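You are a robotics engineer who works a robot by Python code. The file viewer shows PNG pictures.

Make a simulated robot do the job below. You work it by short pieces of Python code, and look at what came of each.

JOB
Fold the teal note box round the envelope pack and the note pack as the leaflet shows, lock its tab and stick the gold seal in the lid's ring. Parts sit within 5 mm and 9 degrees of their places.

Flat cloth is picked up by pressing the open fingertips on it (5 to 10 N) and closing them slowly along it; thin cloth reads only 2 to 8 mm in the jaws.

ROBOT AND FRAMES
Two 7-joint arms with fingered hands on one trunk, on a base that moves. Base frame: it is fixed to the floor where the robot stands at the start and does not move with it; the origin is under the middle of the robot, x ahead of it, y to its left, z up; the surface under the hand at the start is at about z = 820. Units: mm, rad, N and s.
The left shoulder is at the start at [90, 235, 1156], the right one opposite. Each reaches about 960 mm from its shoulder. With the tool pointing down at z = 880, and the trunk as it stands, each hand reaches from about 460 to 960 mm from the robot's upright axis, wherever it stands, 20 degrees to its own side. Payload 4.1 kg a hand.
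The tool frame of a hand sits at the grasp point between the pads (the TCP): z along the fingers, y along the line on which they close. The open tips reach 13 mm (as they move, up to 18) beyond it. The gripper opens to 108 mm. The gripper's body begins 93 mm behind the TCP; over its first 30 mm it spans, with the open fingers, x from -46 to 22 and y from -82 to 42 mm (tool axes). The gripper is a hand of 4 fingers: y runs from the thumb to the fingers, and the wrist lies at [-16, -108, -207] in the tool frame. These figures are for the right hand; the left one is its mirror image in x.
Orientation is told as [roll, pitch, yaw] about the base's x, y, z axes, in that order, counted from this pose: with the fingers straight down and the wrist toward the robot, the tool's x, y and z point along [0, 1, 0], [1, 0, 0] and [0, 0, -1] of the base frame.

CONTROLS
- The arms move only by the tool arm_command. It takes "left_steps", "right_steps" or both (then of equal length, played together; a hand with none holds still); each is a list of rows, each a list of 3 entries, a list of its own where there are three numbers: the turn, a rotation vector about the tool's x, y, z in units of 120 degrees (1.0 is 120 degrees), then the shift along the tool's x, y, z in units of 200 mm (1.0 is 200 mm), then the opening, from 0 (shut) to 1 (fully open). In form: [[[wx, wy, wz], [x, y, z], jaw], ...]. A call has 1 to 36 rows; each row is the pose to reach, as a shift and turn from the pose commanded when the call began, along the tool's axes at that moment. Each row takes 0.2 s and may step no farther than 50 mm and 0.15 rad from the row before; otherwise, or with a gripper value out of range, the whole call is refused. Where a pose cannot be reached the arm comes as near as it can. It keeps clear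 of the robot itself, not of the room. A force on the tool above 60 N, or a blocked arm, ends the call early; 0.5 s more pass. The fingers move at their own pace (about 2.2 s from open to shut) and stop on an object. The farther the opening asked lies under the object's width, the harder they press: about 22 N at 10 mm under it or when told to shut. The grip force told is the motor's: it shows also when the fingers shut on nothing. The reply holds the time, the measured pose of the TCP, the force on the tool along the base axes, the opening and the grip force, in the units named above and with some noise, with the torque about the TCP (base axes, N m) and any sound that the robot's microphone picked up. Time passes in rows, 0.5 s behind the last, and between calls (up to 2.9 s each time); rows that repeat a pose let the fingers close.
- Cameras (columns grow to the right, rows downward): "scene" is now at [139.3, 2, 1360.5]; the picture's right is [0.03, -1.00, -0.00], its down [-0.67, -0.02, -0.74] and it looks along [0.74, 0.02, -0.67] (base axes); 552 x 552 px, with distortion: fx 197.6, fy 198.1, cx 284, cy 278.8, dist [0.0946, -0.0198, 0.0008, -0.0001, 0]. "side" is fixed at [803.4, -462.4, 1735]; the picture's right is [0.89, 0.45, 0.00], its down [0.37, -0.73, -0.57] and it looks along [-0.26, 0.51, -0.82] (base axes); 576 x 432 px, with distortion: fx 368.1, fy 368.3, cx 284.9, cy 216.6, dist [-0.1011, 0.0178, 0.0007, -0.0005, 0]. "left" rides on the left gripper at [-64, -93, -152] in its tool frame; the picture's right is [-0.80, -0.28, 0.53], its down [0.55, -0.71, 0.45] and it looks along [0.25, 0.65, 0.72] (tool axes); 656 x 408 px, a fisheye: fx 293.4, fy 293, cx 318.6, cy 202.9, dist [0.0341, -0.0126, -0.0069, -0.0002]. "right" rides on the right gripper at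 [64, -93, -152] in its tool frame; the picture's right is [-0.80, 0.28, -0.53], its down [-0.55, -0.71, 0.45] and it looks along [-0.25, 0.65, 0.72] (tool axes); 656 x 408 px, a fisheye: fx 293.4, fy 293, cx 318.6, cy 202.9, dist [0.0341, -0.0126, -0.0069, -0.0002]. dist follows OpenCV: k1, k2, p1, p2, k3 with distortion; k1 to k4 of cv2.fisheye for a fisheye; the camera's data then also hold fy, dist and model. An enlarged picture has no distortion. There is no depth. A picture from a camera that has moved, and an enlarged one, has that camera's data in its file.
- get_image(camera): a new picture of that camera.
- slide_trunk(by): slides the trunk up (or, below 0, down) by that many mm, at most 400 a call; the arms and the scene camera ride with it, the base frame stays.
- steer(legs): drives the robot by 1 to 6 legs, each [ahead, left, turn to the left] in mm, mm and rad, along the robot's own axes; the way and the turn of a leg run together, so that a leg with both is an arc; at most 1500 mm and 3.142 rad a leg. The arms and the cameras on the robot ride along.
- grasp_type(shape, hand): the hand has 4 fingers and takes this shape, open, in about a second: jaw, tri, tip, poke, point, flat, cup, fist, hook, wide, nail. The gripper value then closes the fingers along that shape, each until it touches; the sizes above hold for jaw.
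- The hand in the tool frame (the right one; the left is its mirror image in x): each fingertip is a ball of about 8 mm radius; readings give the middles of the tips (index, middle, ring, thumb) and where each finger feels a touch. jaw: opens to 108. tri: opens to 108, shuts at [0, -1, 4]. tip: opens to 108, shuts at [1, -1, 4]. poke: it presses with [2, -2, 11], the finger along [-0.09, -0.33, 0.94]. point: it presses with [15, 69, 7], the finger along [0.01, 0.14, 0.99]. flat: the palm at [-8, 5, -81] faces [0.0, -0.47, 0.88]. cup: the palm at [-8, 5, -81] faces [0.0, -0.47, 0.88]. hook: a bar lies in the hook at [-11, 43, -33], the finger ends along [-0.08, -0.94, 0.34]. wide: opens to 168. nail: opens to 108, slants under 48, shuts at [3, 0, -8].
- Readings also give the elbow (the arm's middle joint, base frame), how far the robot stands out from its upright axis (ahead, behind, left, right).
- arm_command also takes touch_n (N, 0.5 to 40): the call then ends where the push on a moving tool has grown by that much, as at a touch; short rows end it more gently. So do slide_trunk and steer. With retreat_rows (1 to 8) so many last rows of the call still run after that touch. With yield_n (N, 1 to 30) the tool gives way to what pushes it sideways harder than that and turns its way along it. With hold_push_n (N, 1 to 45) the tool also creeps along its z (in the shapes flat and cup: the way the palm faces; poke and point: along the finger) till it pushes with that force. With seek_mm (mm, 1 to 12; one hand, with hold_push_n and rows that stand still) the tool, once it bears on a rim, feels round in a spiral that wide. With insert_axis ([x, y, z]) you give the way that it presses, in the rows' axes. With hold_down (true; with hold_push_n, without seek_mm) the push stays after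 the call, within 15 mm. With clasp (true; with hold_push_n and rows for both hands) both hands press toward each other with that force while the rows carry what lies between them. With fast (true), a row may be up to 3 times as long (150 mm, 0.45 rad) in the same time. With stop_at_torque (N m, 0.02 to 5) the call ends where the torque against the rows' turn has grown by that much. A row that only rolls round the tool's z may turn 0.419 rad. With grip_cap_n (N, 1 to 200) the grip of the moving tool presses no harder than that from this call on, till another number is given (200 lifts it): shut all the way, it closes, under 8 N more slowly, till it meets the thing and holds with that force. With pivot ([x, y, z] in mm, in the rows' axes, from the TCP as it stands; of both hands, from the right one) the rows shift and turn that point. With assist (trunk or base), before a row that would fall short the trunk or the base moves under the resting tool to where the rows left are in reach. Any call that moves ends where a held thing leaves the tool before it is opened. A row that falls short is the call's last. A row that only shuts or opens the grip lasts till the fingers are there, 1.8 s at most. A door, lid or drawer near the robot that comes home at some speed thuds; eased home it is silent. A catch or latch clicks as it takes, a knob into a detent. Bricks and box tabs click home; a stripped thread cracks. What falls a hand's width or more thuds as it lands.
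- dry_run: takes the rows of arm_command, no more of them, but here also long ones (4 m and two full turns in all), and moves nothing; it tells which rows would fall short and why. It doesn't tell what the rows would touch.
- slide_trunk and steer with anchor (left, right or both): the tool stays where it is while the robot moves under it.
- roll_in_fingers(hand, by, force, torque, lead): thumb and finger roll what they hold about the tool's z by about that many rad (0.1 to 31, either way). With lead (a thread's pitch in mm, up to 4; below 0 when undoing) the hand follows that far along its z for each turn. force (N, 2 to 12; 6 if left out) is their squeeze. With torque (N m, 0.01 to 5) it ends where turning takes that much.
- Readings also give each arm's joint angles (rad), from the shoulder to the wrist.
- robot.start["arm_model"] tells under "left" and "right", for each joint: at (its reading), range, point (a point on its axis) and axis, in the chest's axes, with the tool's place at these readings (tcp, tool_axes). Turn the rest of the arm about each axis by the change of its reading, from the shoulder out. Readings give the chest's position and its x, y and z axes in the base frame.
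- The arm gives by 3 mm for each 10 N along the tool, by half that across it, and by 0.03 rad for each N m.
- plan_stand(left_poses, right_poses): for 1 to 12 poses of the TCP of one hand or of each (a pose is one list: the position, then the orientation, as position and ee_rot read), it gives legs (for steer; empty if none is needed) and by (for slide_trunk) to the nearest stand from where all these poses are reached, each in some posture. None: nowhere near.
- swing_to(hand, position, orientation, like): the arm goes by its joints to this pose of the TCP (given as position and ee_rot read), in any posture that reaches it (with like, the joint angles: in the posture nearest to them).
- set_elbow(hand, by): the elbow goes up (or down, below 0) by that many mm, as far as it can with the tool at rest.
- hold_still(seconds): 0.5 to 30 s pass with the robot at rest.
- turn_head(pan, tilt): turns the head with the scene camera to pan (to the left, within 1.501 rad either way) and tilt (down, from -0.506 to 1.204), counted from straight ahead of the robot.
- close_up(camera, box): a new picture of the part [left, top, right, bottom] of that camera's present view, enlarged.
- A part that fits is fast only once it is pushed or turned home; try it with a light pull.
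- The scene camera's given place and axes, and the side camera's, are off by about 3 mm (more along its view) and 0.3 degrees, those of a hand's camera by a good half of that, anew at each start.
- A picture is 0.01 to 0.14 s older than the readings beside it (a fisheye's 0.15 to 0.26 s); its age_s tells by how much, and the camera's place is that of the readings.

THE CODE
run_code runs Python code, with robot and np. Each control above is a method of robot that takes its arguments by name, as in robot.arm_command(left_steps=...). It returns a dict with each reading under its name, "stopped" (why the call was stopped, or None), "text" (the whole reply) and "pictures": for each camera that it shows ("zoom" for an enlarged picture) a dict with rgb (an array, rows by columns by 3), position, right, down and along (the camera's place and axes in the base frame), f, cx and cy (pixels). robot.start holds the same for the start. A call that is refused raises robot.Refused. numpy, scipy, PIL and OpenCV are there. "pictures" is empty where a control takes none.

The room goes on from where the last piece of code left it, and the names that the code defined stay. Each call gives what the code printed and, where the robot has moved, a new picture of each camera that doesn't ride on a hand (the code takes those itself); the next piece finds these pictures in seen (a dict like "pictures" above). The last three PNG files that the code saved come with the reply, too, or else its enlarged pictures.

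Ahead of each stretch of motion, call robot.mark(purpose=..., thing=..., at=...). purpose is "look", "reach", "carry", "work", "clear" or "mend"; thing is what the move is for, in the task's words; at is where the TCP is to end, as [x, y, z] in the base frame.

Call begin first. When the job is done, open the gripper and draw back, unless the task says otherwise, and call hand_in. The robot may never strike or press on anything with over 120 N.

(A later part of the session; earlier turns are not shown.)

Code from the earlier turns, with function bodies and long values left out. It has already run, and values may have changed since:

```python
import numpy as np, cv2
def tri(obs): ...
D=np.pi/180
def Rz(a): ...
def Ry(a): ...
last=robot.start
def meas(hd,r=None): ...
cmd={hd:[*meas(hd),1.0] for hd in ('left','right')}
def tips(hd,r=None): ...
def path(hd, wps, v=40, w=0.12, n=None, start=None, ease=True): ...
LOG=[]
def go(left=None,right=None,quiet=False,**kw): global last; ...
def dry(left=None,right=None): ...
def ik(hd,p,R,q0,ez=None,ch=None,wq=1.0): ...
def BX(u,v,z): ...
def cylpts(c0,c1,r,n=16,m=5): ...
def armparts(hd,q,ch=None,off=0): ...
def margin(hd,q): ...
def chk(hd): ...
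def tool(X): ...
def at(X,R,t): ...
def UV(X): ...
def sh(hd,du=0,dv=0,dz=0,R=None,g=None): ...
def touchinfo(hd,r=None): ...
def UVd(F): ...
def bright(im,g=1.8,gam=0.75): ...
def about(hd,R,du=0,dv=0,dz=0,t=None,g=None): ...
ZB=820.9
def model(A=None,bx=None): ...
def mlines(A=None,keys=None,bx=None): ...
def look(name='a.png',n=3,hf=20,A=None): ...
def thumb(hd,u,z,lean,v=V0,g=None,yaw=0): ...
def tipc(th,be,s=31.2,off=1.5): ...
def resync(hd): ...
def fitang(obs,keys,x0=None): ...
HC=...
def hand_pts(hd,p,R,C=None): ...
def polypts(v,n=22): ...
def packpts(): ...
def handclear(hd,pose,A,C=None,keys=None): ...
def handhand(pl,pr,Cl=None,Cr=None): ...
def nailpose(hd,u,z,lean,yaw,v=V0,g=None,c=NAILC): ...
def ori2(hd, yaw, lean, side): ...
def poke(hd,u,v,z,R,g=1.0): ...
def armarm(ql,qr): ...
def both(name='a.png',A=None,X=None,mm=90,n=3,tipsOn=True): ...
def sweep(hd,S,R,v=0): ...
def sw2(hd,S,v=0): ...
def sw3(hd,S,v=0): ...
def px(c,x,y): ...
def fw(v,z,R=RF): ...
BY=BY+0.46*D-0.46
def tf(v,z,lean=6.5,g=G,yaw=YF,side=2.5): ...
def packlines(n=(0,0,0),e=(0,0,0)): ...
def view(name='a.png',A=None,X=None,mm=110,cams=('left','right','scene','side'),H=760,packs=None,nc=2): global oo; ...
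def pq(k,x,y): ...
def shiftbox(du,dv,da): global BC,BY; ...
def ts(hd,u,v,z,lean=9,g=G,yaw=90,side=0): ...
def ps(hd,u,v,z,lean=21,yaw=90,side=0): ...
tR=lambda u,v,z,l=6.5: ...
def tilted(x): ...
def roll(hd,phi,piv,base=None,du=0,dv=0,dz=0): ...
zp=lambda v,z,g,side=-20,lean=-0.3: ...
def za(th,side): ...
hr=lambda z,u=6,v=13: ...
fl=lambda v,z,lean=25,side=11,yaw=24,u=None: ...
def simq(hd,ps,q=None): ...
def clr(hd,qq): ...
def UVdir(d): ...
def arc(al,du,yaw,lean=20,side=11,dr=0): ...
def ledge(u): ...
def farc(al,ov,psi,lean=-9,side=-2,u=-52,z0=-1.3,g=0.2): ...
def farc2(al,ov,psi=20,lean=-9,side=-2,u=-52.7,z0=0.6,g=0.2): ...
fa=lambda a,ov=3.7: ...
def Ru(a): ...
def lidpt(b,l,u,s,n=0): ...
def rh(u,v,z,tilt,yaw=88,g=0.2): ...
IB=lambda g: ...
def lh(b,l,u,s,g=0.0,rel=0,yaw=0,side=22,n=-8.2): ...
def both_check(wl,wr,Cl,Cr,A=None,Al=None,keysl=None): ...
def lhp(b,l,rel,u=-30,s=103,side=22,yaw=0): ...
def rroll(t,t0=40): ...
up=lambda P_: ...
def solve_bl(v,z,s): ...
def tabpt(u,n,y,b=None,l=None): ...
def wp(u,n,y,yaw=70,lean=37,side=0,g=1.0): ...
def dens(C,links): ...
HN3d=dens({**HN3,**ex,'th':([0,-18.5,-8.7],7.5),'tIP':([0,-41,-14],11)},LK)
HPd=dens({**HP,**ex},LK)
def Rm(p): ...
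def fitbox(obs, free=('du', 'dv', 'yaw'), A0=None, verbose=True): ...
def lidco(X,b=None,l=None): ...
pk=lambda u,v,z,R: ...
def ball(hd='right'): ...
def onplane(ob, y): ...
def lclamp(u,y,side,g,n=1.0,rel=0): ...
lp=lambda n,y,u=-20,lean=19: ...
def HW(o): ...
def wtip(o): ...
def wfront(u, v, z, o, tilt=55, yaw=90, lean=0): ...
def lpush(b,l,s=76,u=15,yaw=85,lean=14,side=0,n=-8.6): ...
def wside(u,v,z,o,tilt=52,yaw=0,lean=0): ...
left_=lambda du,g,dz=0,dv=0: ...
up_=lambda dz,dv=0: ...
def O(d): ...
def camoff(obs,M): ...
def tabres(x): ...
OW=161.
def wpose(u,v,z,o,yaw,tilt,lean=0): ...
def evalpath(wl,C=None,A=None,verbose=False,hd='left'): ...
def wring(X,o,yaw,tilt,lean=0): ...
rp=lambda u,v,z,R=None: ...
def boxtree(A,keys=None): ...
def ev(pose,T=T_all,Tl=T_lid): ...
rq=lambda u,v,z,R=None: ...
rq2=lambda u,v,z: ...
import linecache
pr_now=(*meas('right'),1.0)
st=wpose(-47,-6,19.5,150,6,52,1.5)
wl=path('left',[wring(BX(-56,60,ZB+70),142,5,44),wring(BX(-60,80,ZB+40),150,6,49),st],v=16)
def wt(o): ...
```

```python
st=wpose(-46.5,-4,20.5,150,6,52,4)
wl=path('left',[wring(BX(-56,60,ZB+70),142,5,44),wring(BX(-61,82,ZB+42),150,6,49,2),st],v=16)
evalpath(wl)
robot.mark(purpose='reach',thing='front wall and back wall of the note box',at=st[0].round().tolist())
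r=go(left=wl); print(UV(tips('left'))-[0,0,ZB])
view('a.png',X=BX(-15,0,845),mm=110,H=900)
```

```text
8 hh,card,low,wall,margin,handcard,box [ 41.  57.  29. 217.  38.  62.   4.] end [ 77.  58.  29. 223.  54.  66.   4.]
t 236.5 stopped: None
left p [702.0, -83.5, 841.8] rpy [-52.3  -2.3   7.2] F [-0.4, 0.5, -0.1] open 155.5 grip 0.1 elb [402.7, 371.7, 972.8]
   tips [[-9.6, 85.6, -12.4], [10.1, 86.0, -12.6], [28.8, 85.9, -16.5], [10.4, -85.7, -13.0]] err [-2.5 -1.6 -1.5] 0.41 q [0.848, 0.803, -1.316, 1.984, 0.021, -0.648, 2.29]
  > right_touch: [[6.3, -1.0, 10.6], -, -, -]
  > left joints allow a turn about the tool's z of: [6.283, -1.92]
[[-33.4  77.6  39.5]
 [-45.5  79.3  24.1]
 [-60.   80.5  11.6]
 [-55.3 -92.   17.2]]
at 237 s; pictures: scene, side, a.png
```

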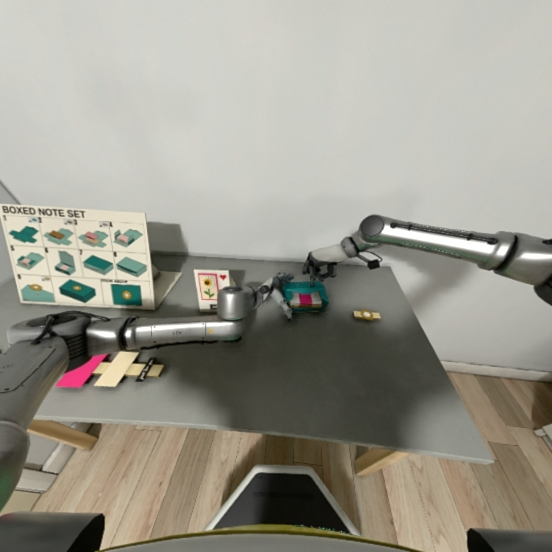

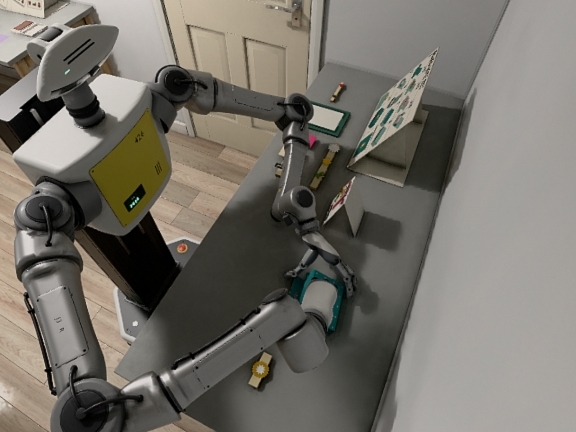

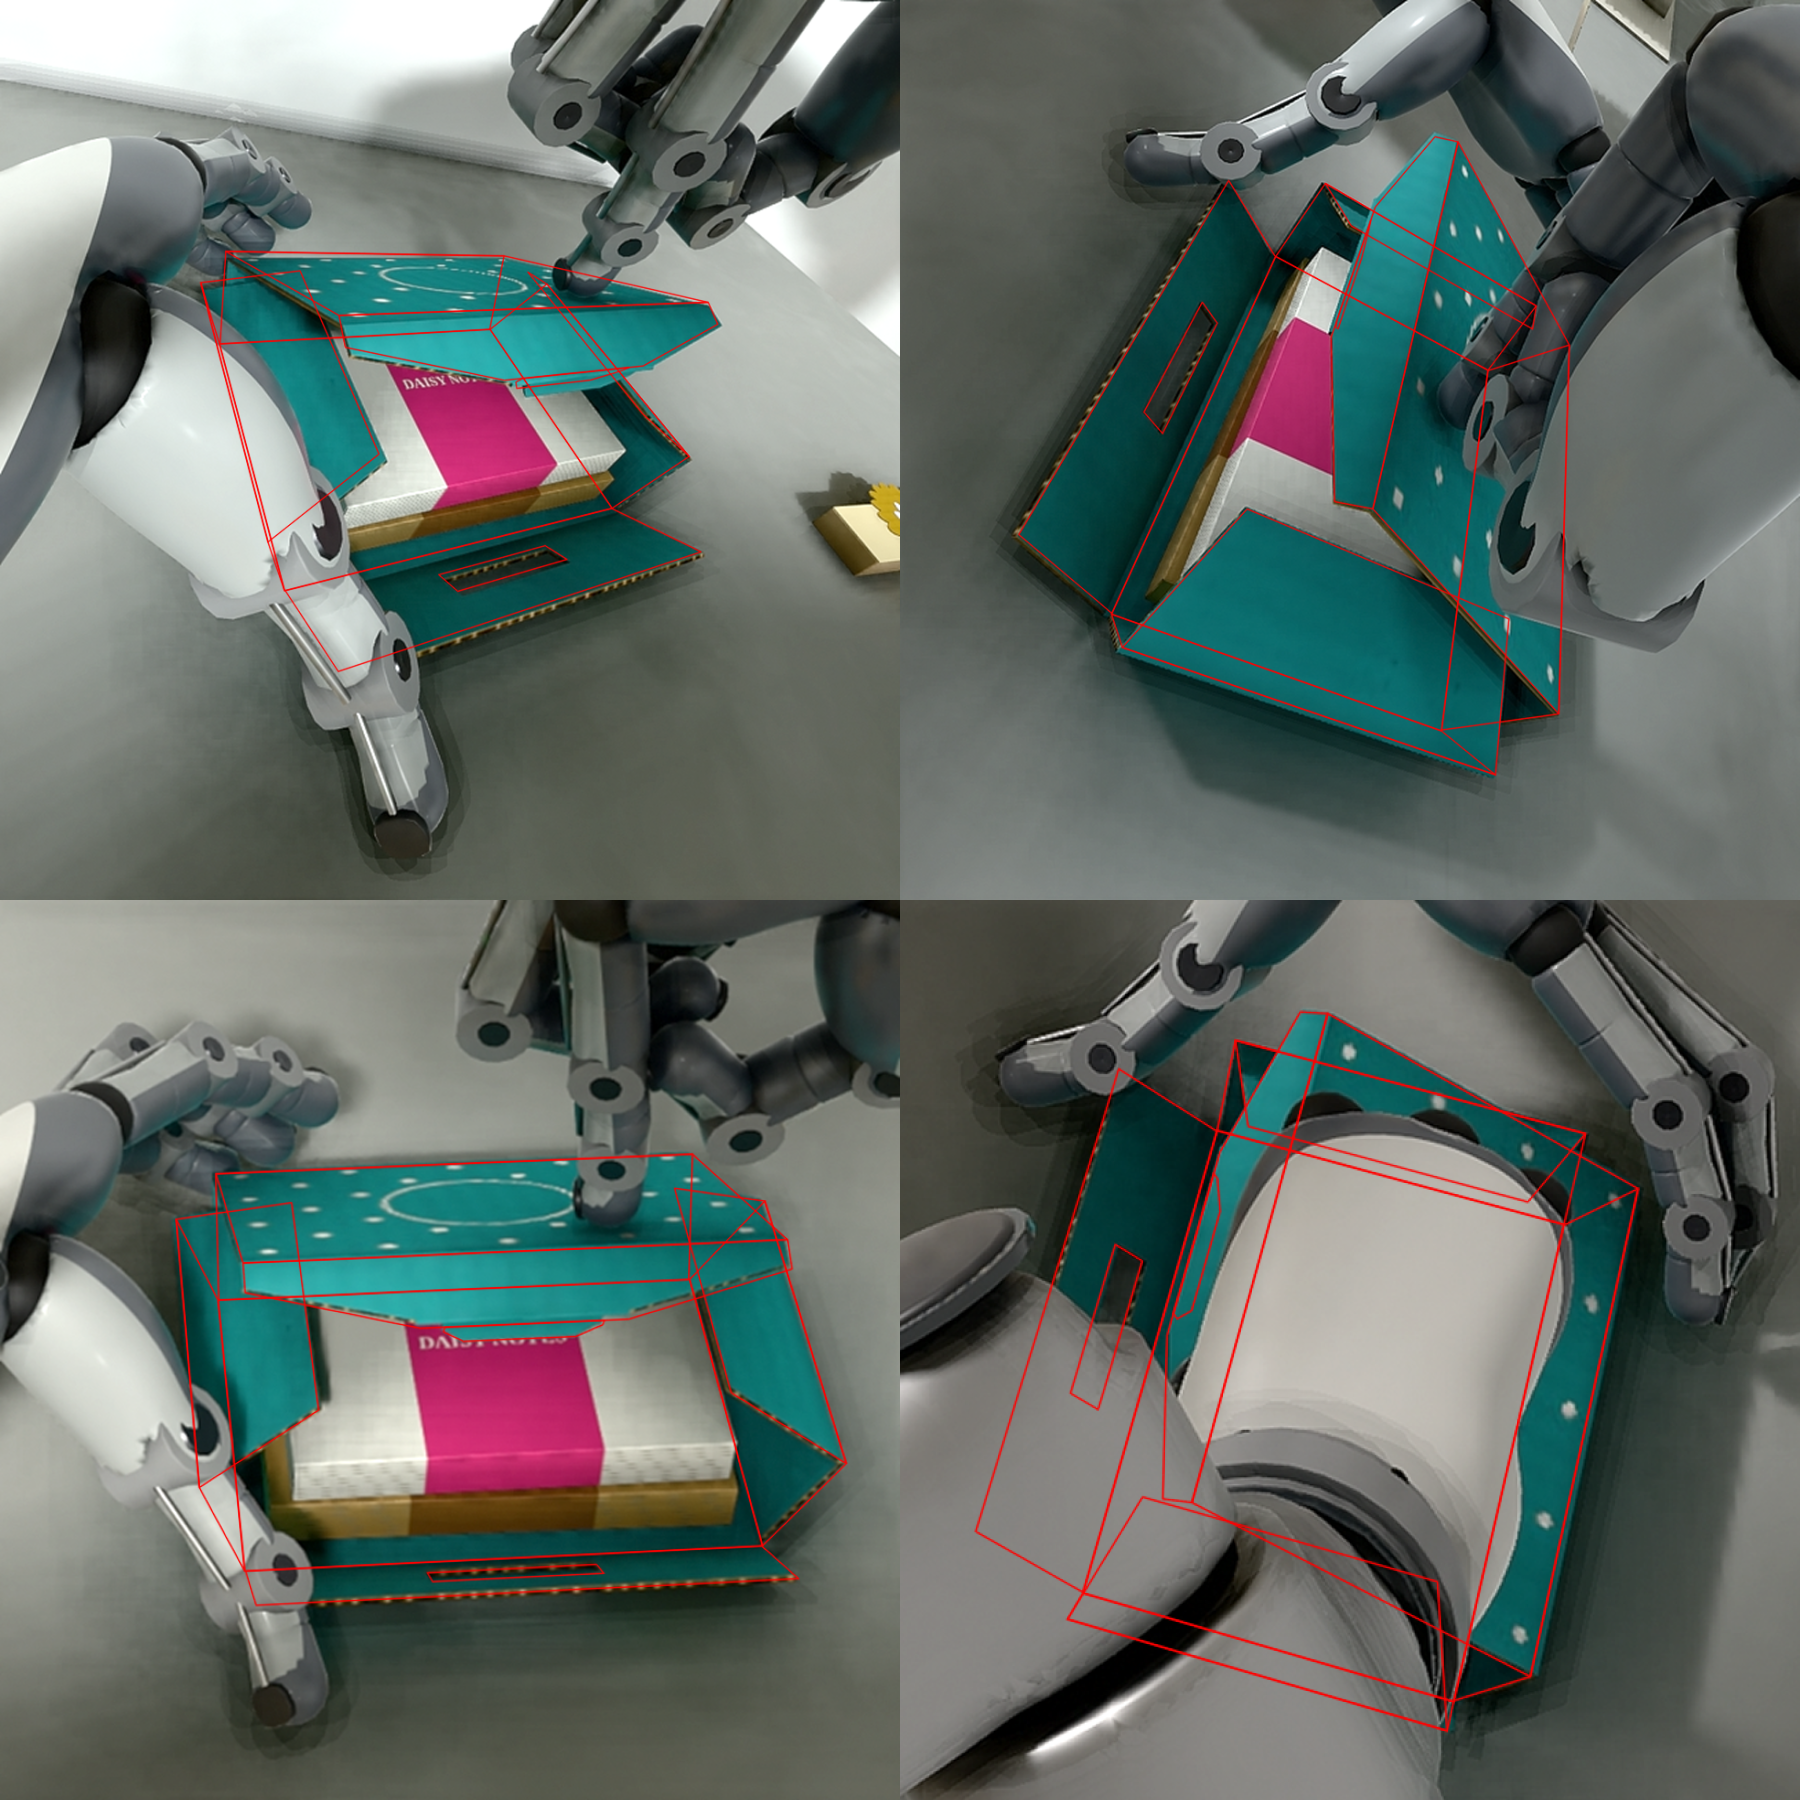

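```python
T=lambda *L: (lambda x: UV(x[0] if isinstance(x,tuple) else x)[0]-[0,0,ZB])(tri([pq(*l) for l in L]))
print('IP cap',T(('a',400,662),('b',1231,149),('c',287,1562),('d',1101,1059)))
print('MCP cap',T(('a',327,520),('b',1340,95),('c',202,1427),('d',1198,965)))
print('tip',T(('a',403,815),('b',1148,160),('c',290,1692),('d',1026,1080)))
X=BX(-60,-78,ZB+24)
view('a.png',X=X,mm=38,H=800)
```

```text
IP cap [-55.4 -75.3  37.9]
MCP cap [-73.  -56.5  63.9]
tip [-55.6 -94.9  16.8]
at 237 s; pictures: a.png
```

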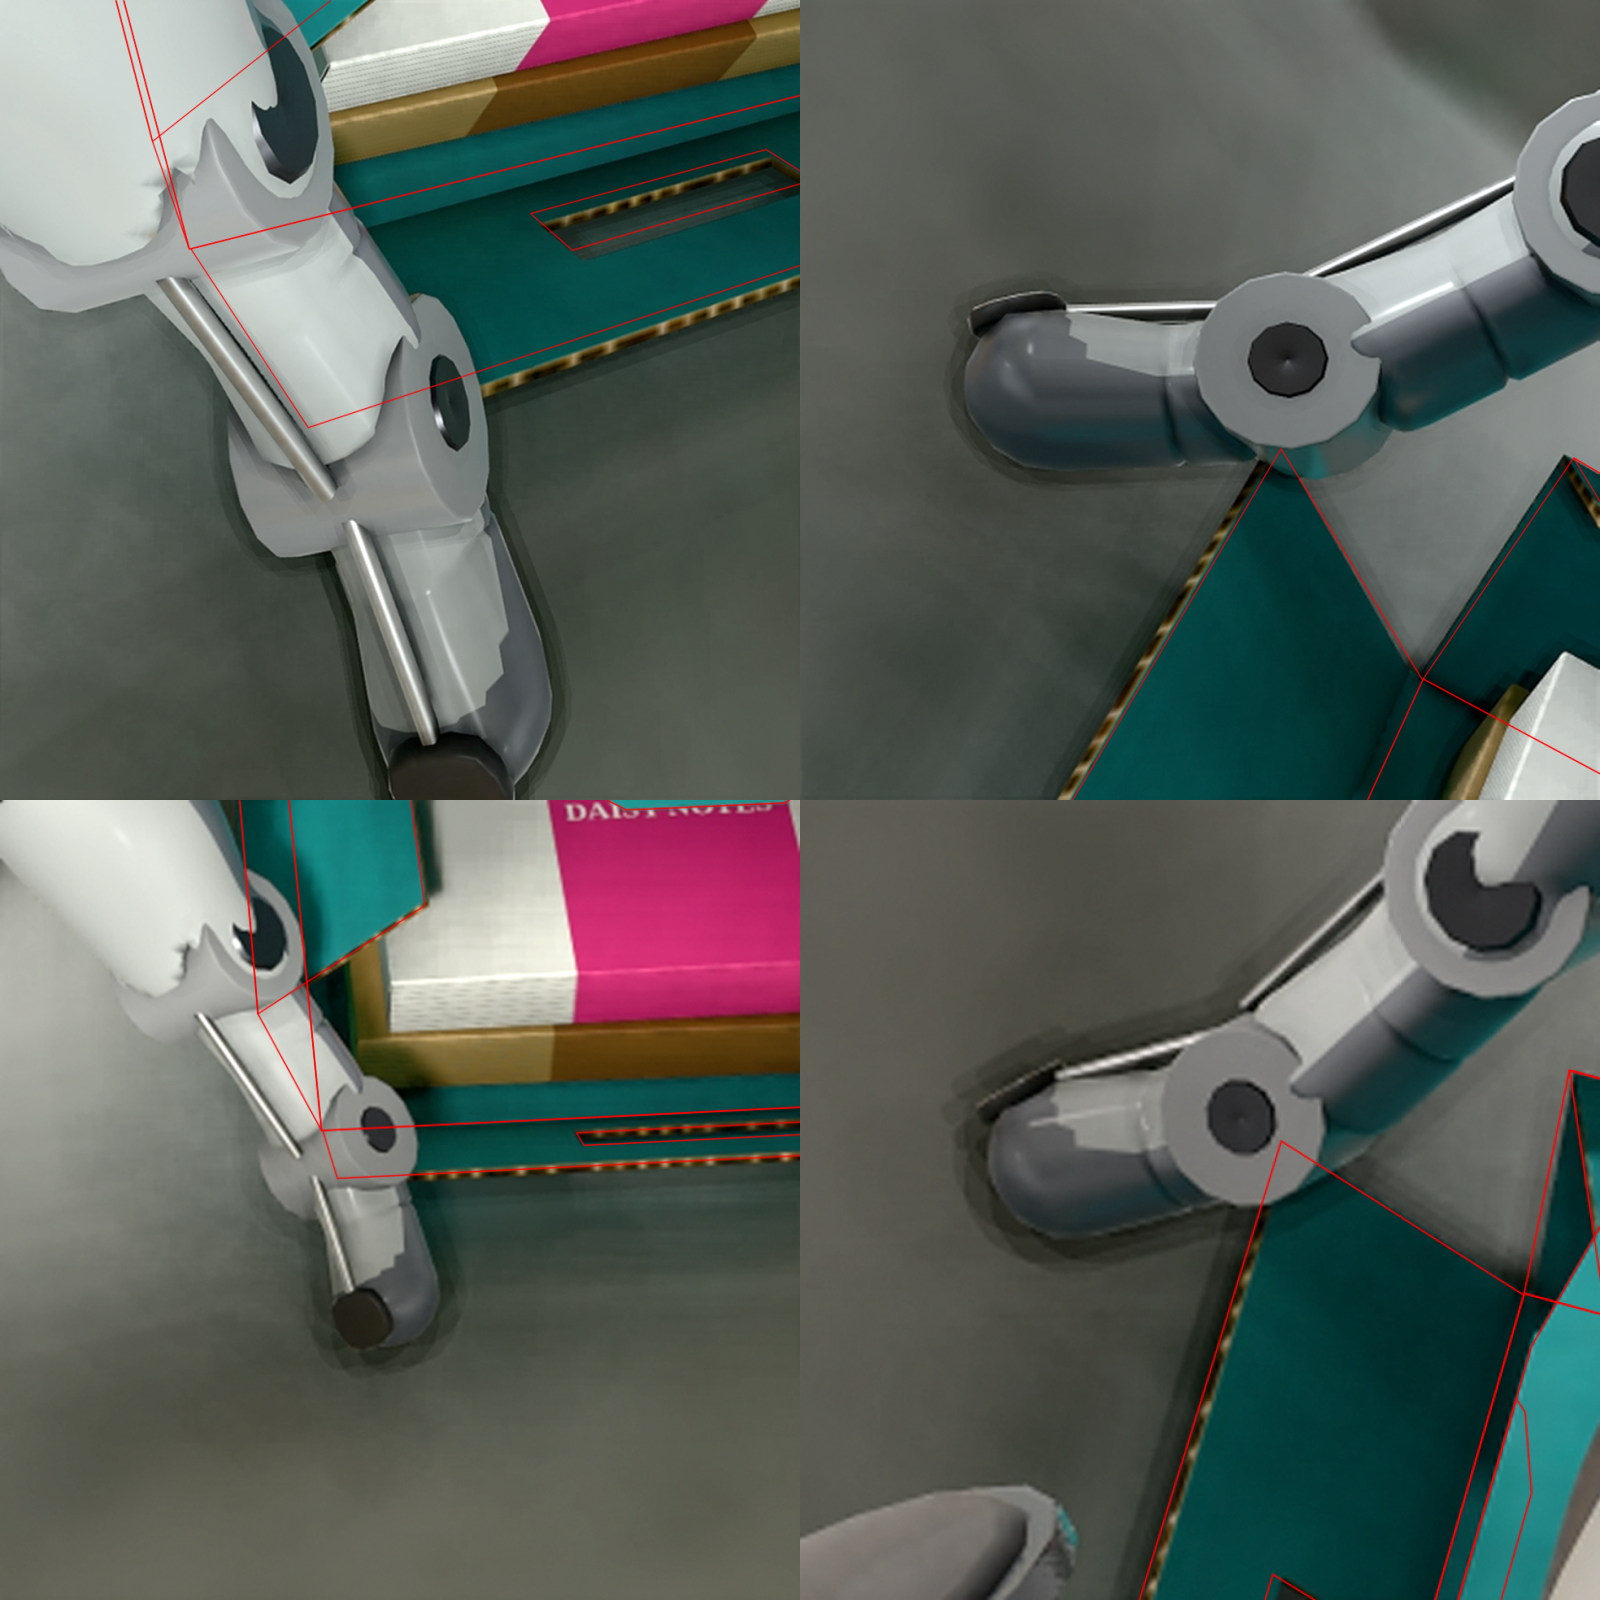

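```python
pl,Rl=meas('left'); tl=lambda u,v,z: (Rl.T@(BX(u,v,ZB+z)-pl)).round(1)
print('IP',tl(-60.9,-72.3,32.2),'MCP',tl(-73-7,-56.5+3.8,63.9-7.2),'tip',tl(-55.3,-92,17.2))
print({k:v for k,v in HC.items() if k.startswith('t')}); print({k:v for k,v in HN3d.items() if k.startswith('t') and '0.' not in k})
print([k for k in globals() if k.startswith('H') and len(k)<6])
X=BX(-45,70,ZB+30)
view('a.png',X=X,mm=48,H=800)
```

```text
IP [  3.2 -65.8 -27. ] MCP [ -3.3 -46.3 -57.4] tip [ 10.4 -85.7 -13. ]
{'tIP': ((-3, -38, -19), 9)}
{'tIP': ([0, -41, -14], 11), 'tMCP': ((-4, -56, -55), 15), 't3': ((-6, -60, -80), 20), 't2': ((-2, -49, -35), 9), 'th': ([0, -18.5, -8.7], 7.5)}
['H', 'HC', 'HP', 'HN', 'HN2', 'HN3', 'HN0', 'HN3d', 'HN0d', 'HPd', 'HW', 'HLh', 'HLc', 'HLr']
at 237 s; pictures: a.png
```

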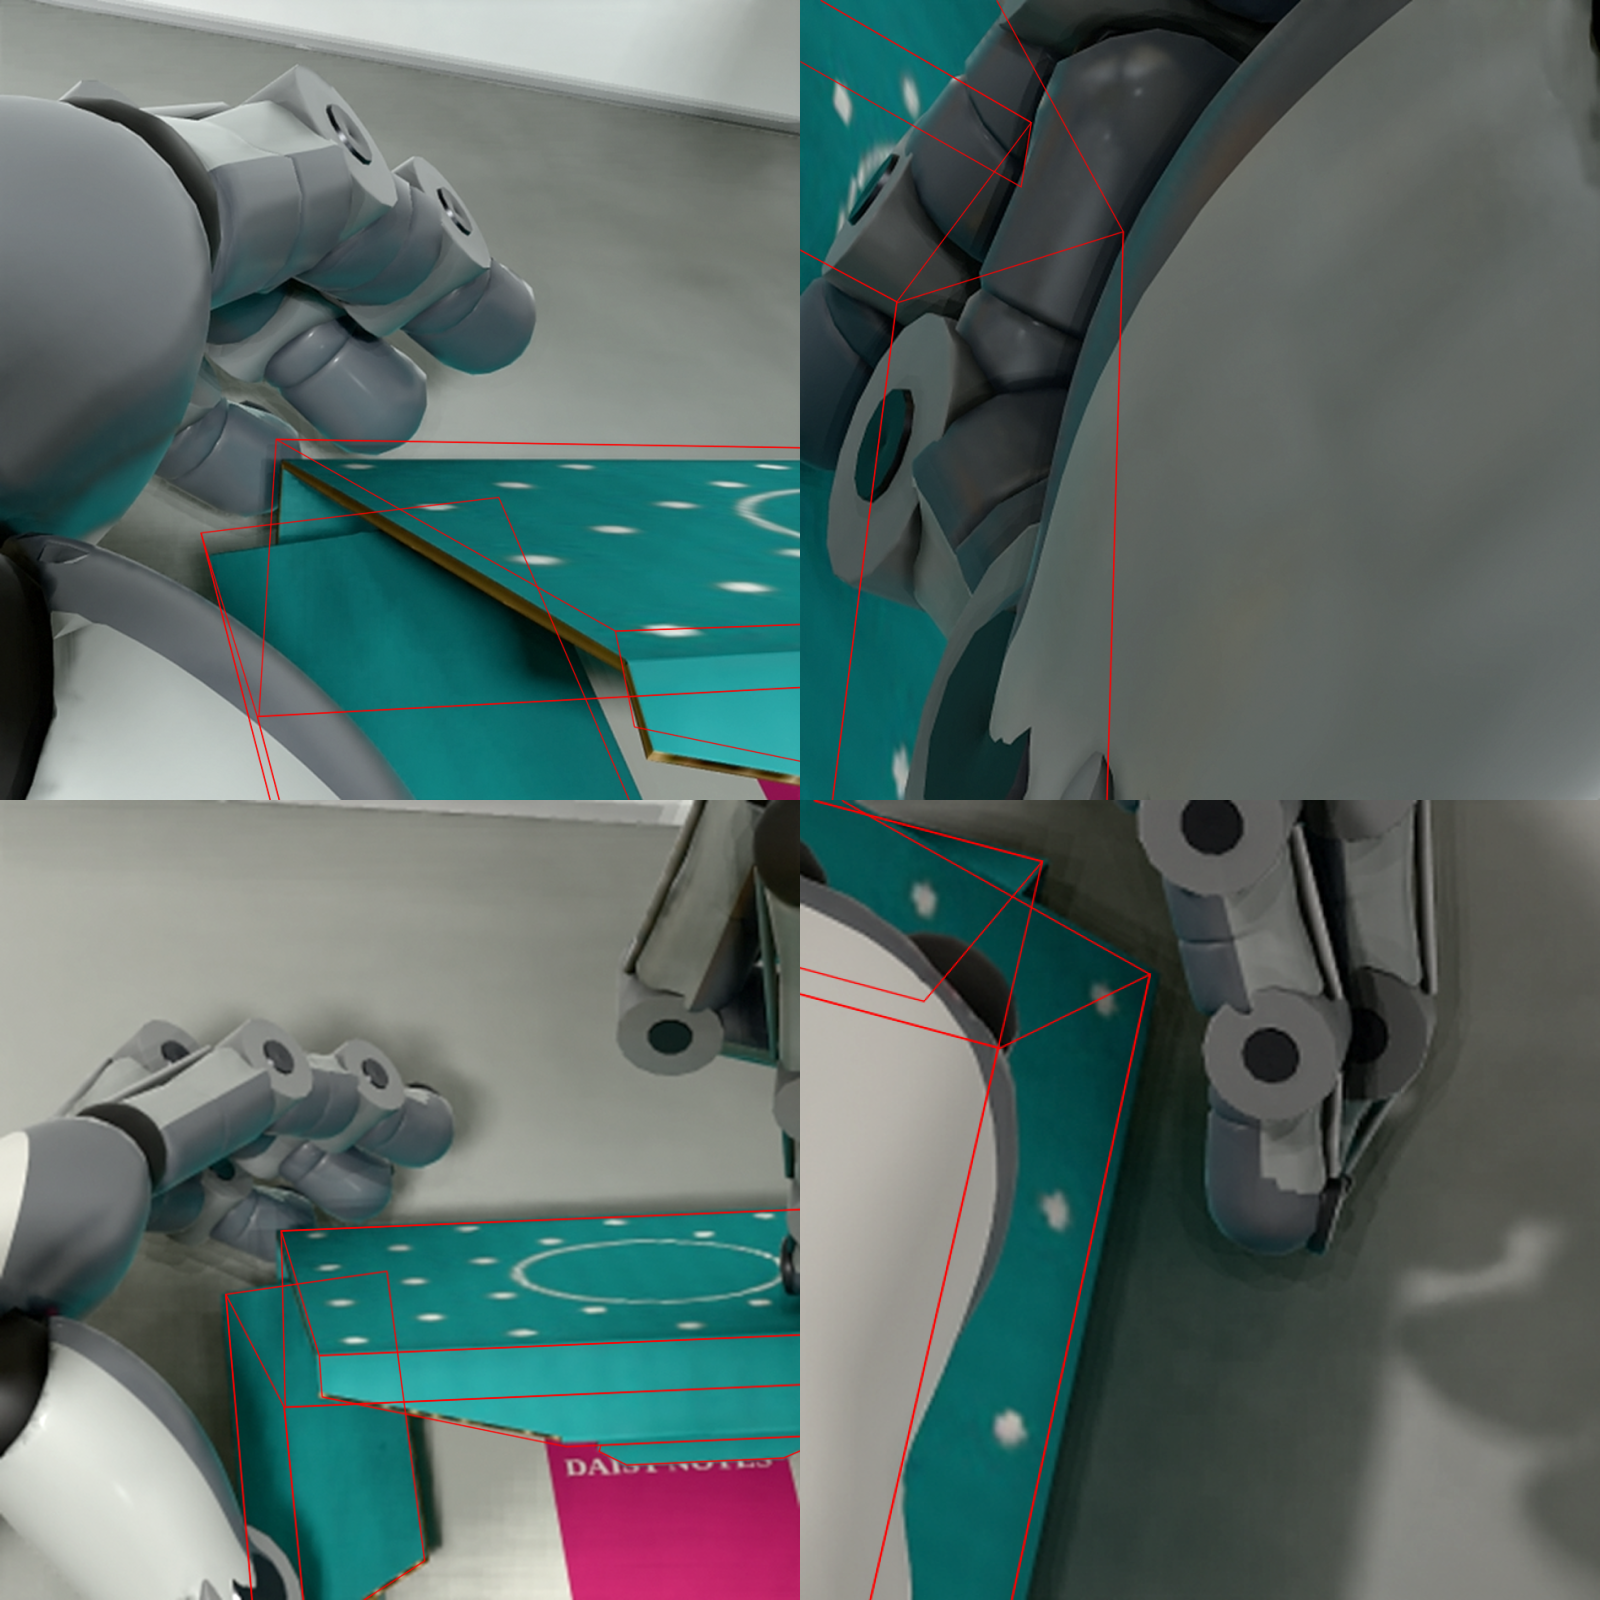

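```python
print('iPIP cap',tl(*T(('a',349,135),('c',285,1057),('d',1212,824))),'iDIP cap',tl(*T(('a',454,211),('c',374,1074),('d',1271,1055))))
def HW2(o):
    tp=wt(o)*[-1,1,1]; C={}
    def seg(nm,a,b,r0,r1,n=4):
        for t in np.linspace(0,1,n+1): C[nm+'%.2f'%t]=((a+(b-a)*t).tolist(),r0+(r1-r0)*t)
    for nm,tip,xm,ym in (('i',tp[0],9,30),('m',tp[1],-13,32),('r',tp[2],-34,26)):
        a=np.array([xm,ym,-87.]); sg=np.interp(o,[92,155],[-14,6])*D; dip=tip-17*np.array([0,np.sin(sg),np.cos(sg)]); d=dip-a; L=np.linalg.norm(d)
        l1,l2=53,27; x=min(l1,(L*L+l1*l1-l2*l2)/(2*L)); h=np.sqrt(max(0,l1*l1-x*x)); nr=np.array([0,d[2],-d[1]]); nr/=np.linalg.norm(nr); pip=a+d/L*x+nr*h
        seg(nm+'P',a,pip,12,10,5); seg(nm+'M',pip,dip,10,9,3); seg(nm+'D',dip,tip,8.5,8,2)
    sg=np.interp(o,[92,106,121,140,155],[10,20,32,45,55])*D; ip=tp[3]-np.array([-6.5,-24*np.sin(sg),24*np.cos(sg)]); mcp=np.array([3,np.interp(o,[92,155],[-52,-46]),-57])
    seg('tD',ip,tp[3],9,8,4); seg('tP',mcp,ip,12,9.5,4); seg('tB',np.array([0,-50,-100.]),mcp,22,14,3)
    C['palm']=([-14,-15,-120],38); C['cam']=([64,-93,-152],24); return C
print({k:np.round(v[0]).tolist() for k,v in HW2(155).items() if k in('iM0.00','iD0.00','tD0.00')})
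gw=lambda o:min(1,(o-5.4)/168)
def wth(u,v,z,o,yaw,tilt=52,lean=4,rho=0):
    R=ori2('left',yaw,lean,tilt); R=Rz(BY)@Ry(-rho)@Rz(-BY)@R
    return (at(BX(u,v,ZB+z),R,wt(o)[3]),R,gw(o))
def lrep(P_,A=None,tree=None):
    o=P_[2]*168+5.4; H=hand_pts('left',P_[0],P_[1],HW2(o)); tr=tree or boxtree(A or {})
    d={k:tr.query(c)[0]-r_-0.7 for k,(c,r_) in H.items()}; th=min((k for k in d if k[0]=='t'),key=d.get); fi=min((k for k in d if k[0]!='t'),key=d.get)
    tp=UV(P_[0]+wt(o)@P_[1].T)-[0,0,ZB]; ip=UV(H['tD0.00'][0])[0]-[0,0,ZB]; dl=tp[3]-ip
    return 'o%3.0f th%s link%3.0f° idx%s ring%s | %s %.1f %s %.1f hh %.0f'%(o,tp[3].round().astype(int),np.degrees(np.arctan2(-dl[2],-dl[1])),tp[0].round().astype(int),tp[2].round().astype(int),th,d[th],fi,d[fi],handhand(P_,pr_now,HW2(o),HPd))
print(lrep((*meas('left'),gw(155.5))))
for yaw,rho in ((-20,0),(-20,5),(-15,8),(-25,3)):
    for v in (-88,-80,-62): print(yaw,rho,lrep(wth(-53,v,15,122,yaw,rho=rho)))
```

```text
iPIP cap [-19.1  68.7 -54.2] iDIP cap [-16.9  81.7 -30.4]
{'iM0.00': [9.0, 73.0, -55.0], 'iD0.00': [9.0, 84.0, -31.0], 'tD0.00': [-3.0, -66.0, -26.0]}
o156 th[-54 -92  17] link 36° idx[-35  78  40] ring[-60  80  13] | tD0.25 0.6 mM0.67 8.3 hh 78
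-20 0 o122 th[-53 -88  15] link 70° idx[-97  43  34] ring[-120   34    7] | tD0.50 4.6 iD1.00 15.4 hh 112
-20 0 o122 th[-53 -80  15] link 70° idx[-97  51  34] ring[-120   42    7] | tD0.50 -2.7 iD1.00 16.1 hh 107
-20 0 o122 th[-53 -62  15] link 70° idx[-97  69  34] ring[-120   60    7] | tD1.00 -5.5 iD1.00 25.3 hh 97
-20 5 o122 th[-53 -88  15] link 75° idx[-97  40  45] ring[-120   34   17] | tD0.50 5.5 iD1.00 19.2 hh 108
-20 5 o122 th[-53 -80  15] link 75° idx[-97  48  45] ring[-120   42   17] | tD0.50 -1.9 iD1.00 19.5 hh 108
-20 5 o122 th[-53 -62  15] link 75° idx[-97  66  45] ring[-120   60   17] | tD1.00 -5.5 iD1.00 26.8 hh 98
-15 8 o122 th[-53 -88  15] link 74° idx[-85  42  52] ring[-109   39   24] | tD0.50 5.4 mD1.00 15.7 hh 95
-15 8 o122 th[-53 -80  15] link 74° idx[-85  50  52] ring[-109   47   24] | tD0.50 -1.9 mD1.00 16.1 hh 97
-15 8 o122 th[-53 -62  15] link 74° idx[-85  68  52] ring[-109   65   24] | tD1.00 -5.5 iD1.00 23.5 hh 97
-25 3 o122 th[-53 -88  15] link 77° idx[-108   37   40] ring[-130   28   13] | tD0.50 5.8 iD1.00 27.7 hh 114
-25 3 o122 th[-53 -80  15] link 77° idx[-108   45   40] ring[-130   36   13] | tD0.50 -1.7 iD1.00 27.7 hh 109
-25 3 o122 th[-53 -62  15] link 77° idx[-108   63   40] ring[-130   54   13] | tD1.00 -5.5 iD1.00 32.2 hh 99
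at 237 s; pictures: none, as the robot has not moved
```

```python
tr0=boxtree({})
w1=path('left',[wth(-55,-96,16,155,-1,rho=2),wth(-55,-98,15,146,-11,rho=5),wth(-54,-93,13,122,-18,rho=7)],v=10,w=0.08)
w1+= [w1[-1]]
w2=path('left',[wth(-53,-84,12.5,122,-18,rho=7),wth(-52,-78,16,122,-18,rho=7),wth(-51,-70,19.5,122,-18,rho=7),wth(-50,-62,20,122,-18,rho=7)],v=4.5,start=list(w1[-1]))
qq=np.array(last['left_joint angles'])
for P_ in w1+w2[::3]+[w2[-1]]:
    qq,e,J=ik('left',P_[0],P_[1],qq); print(lrep(P_,tree=tr0),clr('left',qq),round(margin('left',qq),2),J[3].round())
dry(left=w1+w2)
```

```text
o160 th[-56 -94  19] link 37° idx[-43  82  44] ring[-68  84  18] | tD0.25 2.6 mD0.50 13.1 hh 81 (61, 28, 228) 0.53 [405. 371. 969.]
o156 th[-56 -96  17] link 39° idx[-54  76  45] ring[-79  76  18] | tP1.00 2.4 mD1.00 8.1 hh 87 (68, 25, 240) 0.5 [396. 370. 955.]
o152 th[-55 -97  15] link 43° idx[-66  69  46] ring[-90  69  20] | tP1.00 3.5 mD1.00 9.2 hh 93 (72, 22, 254) 0.47 [387. 368. 942.]
o149 th[-55 -97  15] link 48° idx[-78  63  49] ring[-102   61   22] | tP1.00 6.2 iD1.00 14.6 hh 98 (70, 20, 267) 0.44 [379. 366. 930.]
o141 th[-55 -97  15] link 56° idx[-87  54  50] ring[-112   51   23] | tP1.00 8.4 iD1.00 17.4 hh 101 (68, 15, 281) 0.42 [371. 361. 917.]
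o127 th[-54 -94  14] link 70° idx[-92  41  48] ring[-115   37   21] | tD0.25 9.5 iD1.00 17.5 hh 102 (70, 3, 295) 0.4 [364. 354. 904.]
o122 th[-54 -93  13] link 76° idx[-93  36  48] ring[-116   31   20] | tD0.25 10.1 iD1.00 17.9 hh 103 (72, -1, 301) 0.39 [361. 351. 899.]
o122 th[-54 -93  13] link 76° idx[-93  36  48] ring[-116   31   20] | tD0.25 10.1 iD1.00 17.9 hh 103 (72, -1, 301) 0.39 [361. 351. 899.]
o122 th[-54 -92  13] link 76° idx[-93  37  47] ring[-116   32   20] | tD0.50 9.0 iD1.00 17.7 hh 103 (71, -1, 300) 0.39 [362. 351. 899.]
o122 th[-52 -81  14] link 75° idx[-92  48  48] ring[-115   43   21] | tD0.50 -1.2 iD1.00 17.4 hh 104 (68, 2, 289) 0.42 [367. 350. 902.]
o122 th[-51 -70  20] link 75° idx[-90  59  54] ring[-113   54   26] | tD1.00 -7.9 mD1.00 23.3 hh 99 (65, 8, 278) 0.44 [374. 349. 907.]
o122 th[-50 -62  20] link 76° idx[-89  67  55] ring[-112   62   27] | tD1.00 -3.3 mD1.00 26.6 hh 94 (64, 10, 269) 0.46 [377. 348. 910.]
o122 th[-50 -62  20] link 76° idx[-89  67  55] ring[-112   62   27] | tD1.00 -3.3 mD1.00 26.6 hh 94 (64, 10, 269) 0.46 [377. 348. 910.]
every row is in reach
left fingertips at the last pose, as now bent (base frame): [[771.0, -1.0, 884.0], [768.0, 10.0, 869.0], [762.0, 22.0, 857.0], [623.0, -79.0, 842.0]]
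at 237 s; pictures: scene, side
```

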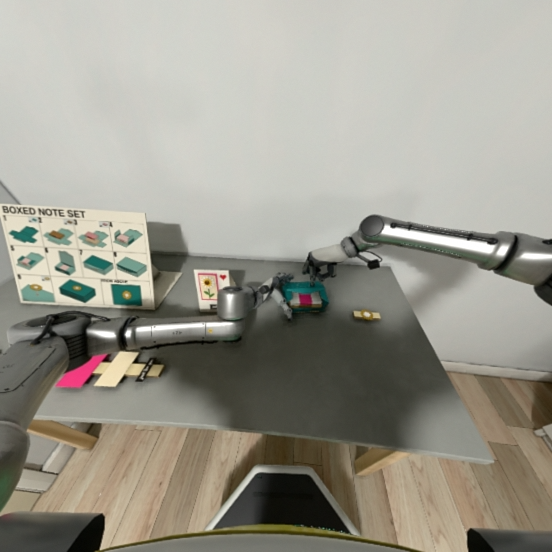

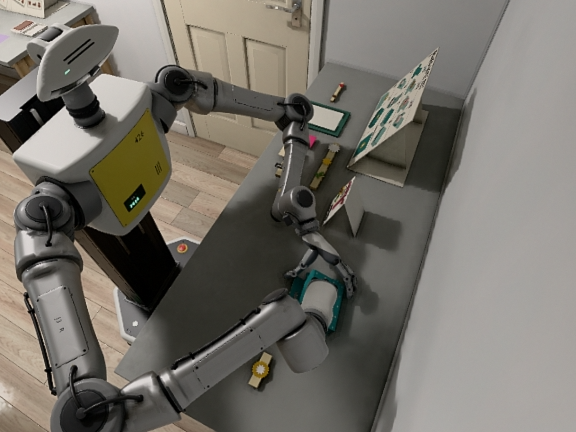

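```python
def lows(qq):
    pr=armparts('left',qq); return {k:(round(cylpts(*v)[:,2].min()-820),cylpts(*v)[cylpts(*v)[:,2].argmin()][:2].round().astype(int).tolist()) for k,v in pr.items()}
print(lows(np.array(last['left_joint angles'])))
for yaw,tilt,rho in ((-18,52,7),(-14,42,4),(-14,38,4),(-12,36,6),(-16,40,2)):
    qq=np.array(last['left_joint angles'])
    for P_ in path('left',[wth(-54,-93,13,122,yaw,tilt,rho=rho)],n=6): qq,e,J=ik('left',P_[0],P_[1],qq)
    print(yaw,tilt,rho,lrep(P_,tree=tr0),clr('left',qq),J[3].round()); print('    ',lrep(wth(-50,-62,20,122,yaw,tilt,rho=rho),tree=tr0)); print('    ',lows(qq))
```

```text
{'house': (75, [576, 72]), 'fend': (30, [539, 70]), 'fore': (44, [520, 72]), 'elbow': (71, [461, 301]), 'flange': (61, [613, 41]), 'palm': (41, [684, 6]), 'cam': (149, [580, -10])}
-18 52 7 o122 th[-54 -93  13] link 76° idx[-93  36  48] ring[-116   31   20] | tD0.25 10.1 iD1.00 17.9 hh 103 (72, -1, 301) [361. 351. 898.]
     o122 th[-50 -62  20] link 76° idx[-89  67  55] ring[-112   62   27] | tD1.00 -3.3 mD1.00 26.6 hh 94
     {'house': (63, [497, 48]), 'fend': (12, [470, 41]), 'fore': (-1, [391, 245]), 'elbow': (9, [410, 265]), 'flange': (53, [541, 29]), 'palm': (43, [622, 28]), 'cam': (138, [522, -32])}
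-14 42 4 o122 th[-54 -93  13] link 70° idx[-81  41  40] ring[-109   35   17] | tD0.25 8.4 iD1.00 3.8 hh 96 (80, 47, 283) [410. 351. 951.]
     o122 th[-50 -62  20] link 70° idx[-77  72  47] ring[-105   66   24] | tD1.00 -3.3 iD1.00 16.2 hh 89
     {'house': (95, [513, 22]), 'fend': (47, [478, 22]), 'fore': (50, [427, 247]), 'elbow': (59, [433, 256]), 'flange': (77, [552, 19]), 'palm': (56, [632, 16]), 'cam': (154, [541, -51])}
-14 38 4 o122 th[-54 -93  13] link 70° idx[-80  41  40] ring[-109   35   19] | tD0.25 8.4 iD1.00 2.8 hh 92 (85, 58, 280) [425. 345. 964.]
     o122 th[-50 -62  20] link 70° idx[-76  72  47] ring[-105   66   26] | tD1.00 -3.3 iD1.00 15.3 hh 87
     {'house': (104, [514, 13]), 'fend': (58, [478, 15]), 'fore': (64, [438, 241]), 'elbow': (73, [444, 250]), 'flange': (85, [552, 12]), 'palm': (61, [633, 11]), 'cam': (158, [545, -62])}
-12 36 6 o122 th[-54 -93  13] link 71° idx[-74  41  44] ring[-104   36   24] | tD0.25 8.8 iD1.00 3.9 hh 85 (89, 59, 280) [430. 344. 970.]
     o122 th[-50 -62  20] link 71° idx[-70  72  51] ring[-100   67   31] | tD1.00 -3.3 iD1.00 16.1 hh 82
     {'house': (106, [515, 9]), 'fend': (59, [480, 12]), 'fore': (68, [442, 241]), 'elbow': (77, [448, 249]), 'flange': (87, [553, 9]), 'palm': (65, [635, 7]), 'cam': (157, [543, -67])}
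-16 40 2 o122 th[-54 -93  13] link 69° idx[-85  41  35] ring[-113   33   14] | tD0.25 8.1 iD1.00 4.2 hh 99 (81, 56, 281) [421. 346. 959.]
     o122 th[-50 -62  20] link 69° idx[-81  72  42] ring[-109   64   21] | tD1.00 -3.3 iD1.00 16.3 hh 88
     {'house': (102, [513, 16]), 'fend': (56, [477, 16]), 'fore': (60, [434, 241]), 'elbow': (68, [441, 250]), 'flange': (82, [551, 15]), 'palm': (57, [631, 15]), 'cam': (158, [547, -58])}
at 237 s; pictures: none, as the robot has not moved
```

```python
SC=dict(yaw=-17,tilt=38,rho=7)
w1=path('left',[wth(-55,-97,16,155,-1,48,rho=2),wth(-55,-99,15,146,-11,42,rho=5),wth(-54,-93,13,122,**SC)],v=10,w=0.08)
w1+= [w1[-1]]
w2=path('left',[wth(-53,-84,12.5,122,**SC),wth(-52,-78,16,122,**SC),wth(-51,-70,19.5,122,**SC),wth(-50,-62,20,122,**SC)],v=4.5,start=list(w1[-1]))
qq=np.array(last['left_joint angles'])
for P_ in w1+w2[::3]+[w2[-1]]:
    qq,e,J=ik('left',P_[0],P_[1],qq); print(lrep(P_,tree=tr0),clr('left',qq),round(margin('left',qq),2),J[3].round())
```

```text
o161 th[-57 -94  19] link 37° idx[-41  82  44] ring[-67  84  18] | tD0.25 2.8 mM1.00 13.6 hh 80 (62, 30, 226) 0.53 [408. 371. 973.]
o158 th[-56 -96  18] link 39° idx[-49  77  44] ring[-76  78  19] | tP1.00 3.3 mD0.50 9.0 hh 82 (70, 33, 237) 0.5 [407. 370. 969.]
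o154 th[-55 -97  16] link 42° idx[-58  71  45] ring[-85  71  21] | tP1.00 3.6 mD1.00 6.0 hh 85 (78, 36, 248) 0.46 [407. 367. 965.]
o151 th[-55 -98  15] link 46° idx[-68  66  47] ring[-96  65  23] | tP1.00 5.4 iD1.00 9.1 hh 89 (80, 40, 258) 0.42 [408. 363. 962.]
o148 th[-55 -98  15] link 50° idx[-77  61  49] ring[-105   58   26] | tP1.00 7.6 iD1.00 13.4 hh 92 (79, 44, 267) 0.39 [410. 358. 959.]
o139 th[-55 -97  15] link 59° idx[-84  52  50] ring[-112   48   28] | tP1.00 9.2 iD1.00 14.5 hh 95 (81, 48, 277) 0.37 [414. 351. 954.]
o126 th[-54 -94  13] link 70° idx[-86  42  47] ring[-115   36   26] | tD0.25 9.5 iD1.00 12.7 hh 95 (85, 50, 287) 0.35 [417. 342. 949.]
o122 th[-54 -93  13] link 74° idx[-87  38  46] ring[-116   31   25] | tD0.25 9.6 iD1.00 12.5 hh 95 (87, 48, 290) 0.34 [419. 338. 947.]
o122 th[-54 -93  13] link 74° idx[-87  38  46] ring[-116   31   25] | tD0.25 9.6 iD1.00 12.5 hh 95 (87, 48, 290) 0.34 [419. 338. 947.]
o122 th[-54 -92  13] link 74° idx[-87  39  46] ring[-116   32   25] | tD0.25 8.6 iD1.00 12.3 hh 95 (87, 49, 289) 0.34 [419. 338. 947.]
o122 th[-52 -81  14] link 74° idx[-85  50  47] ring[-114   43   26] | tD0.50 -1.2 iD1.00 12.7 hh 94 (83, 51, 278) 0.37 [422. 337. 951.]
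o122 th[-51 -70  20] link 74° idx[-84  61  53] ring[-113   54   32] | tD1.00 -7.9 iD1.00 20.4 hh 91 (81, 57, 267) 0.39 [427. 336. 957.]
o122 th[-50 -62  20] link 74° idx[-83  69  54] ring[-112   62   32] | tD1.00 -3.3 iD1.00 22.9 hh 88 (80, 58, 259) 0.41 [429. 336. 959.]
o122 th[-50 -62  20] link 74° idx[-83  69  54] ring[-112   62   32] | tD1.00 -3.3 iD1.00 22.9 hh 88 (80, 58, 259) 0.41 [429. 336. 959.]
at 237 s; pictures: none, as the robot has not moved
```

```python
robot.mark(purpose='reach',thing='front wall of the note box',at=w1[-1][0].round().tolist())
r=go(left=w1); print(UV(tips('left'))-[0,0,ZB])
view('a.png',X=BX(-55,-70,ZB+24),mm=55,H=800)
```

```text
t 238.4 stopped: stopped in row 7 (left hand): the held thing left the tool; the commanded pose is now the measured one
left p [682.9, -58.2, 846.5] rpy [-43.8  -7.8  24.2] F [0.7, -0.7, -0.9] open 133.1 grip 0.0 elb [408.7, 352.9, 950.3]
   tips [[-9.0, 73.0, -2.8], [10.1, 73.9, -3.1], [27.0, 71.7, -4.3], [9.3, -73.6, -5.0]] err [0. 0. 0.] 0.0 q [0.812, 0.733, -1.333, 2.145, -0.115, -1.216, 2.332]
  > right_touch: [[3.8, 8.8, 13.1], -, -, -]
  > left joints allow a turn about the tool's z of: [6.109, -1.396]
  > stopped in row 7 (left hand): the held thing left the tool; the commanded pose is now the measured one
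[[ -75.    48.5   43.7]
 [ -89.2   47.8   30.9]
 [-101.7   43.9   19.9]
 [ -54.8  -94.5   12.8]]
at 239 s; pictures: scene, side, a.png
```

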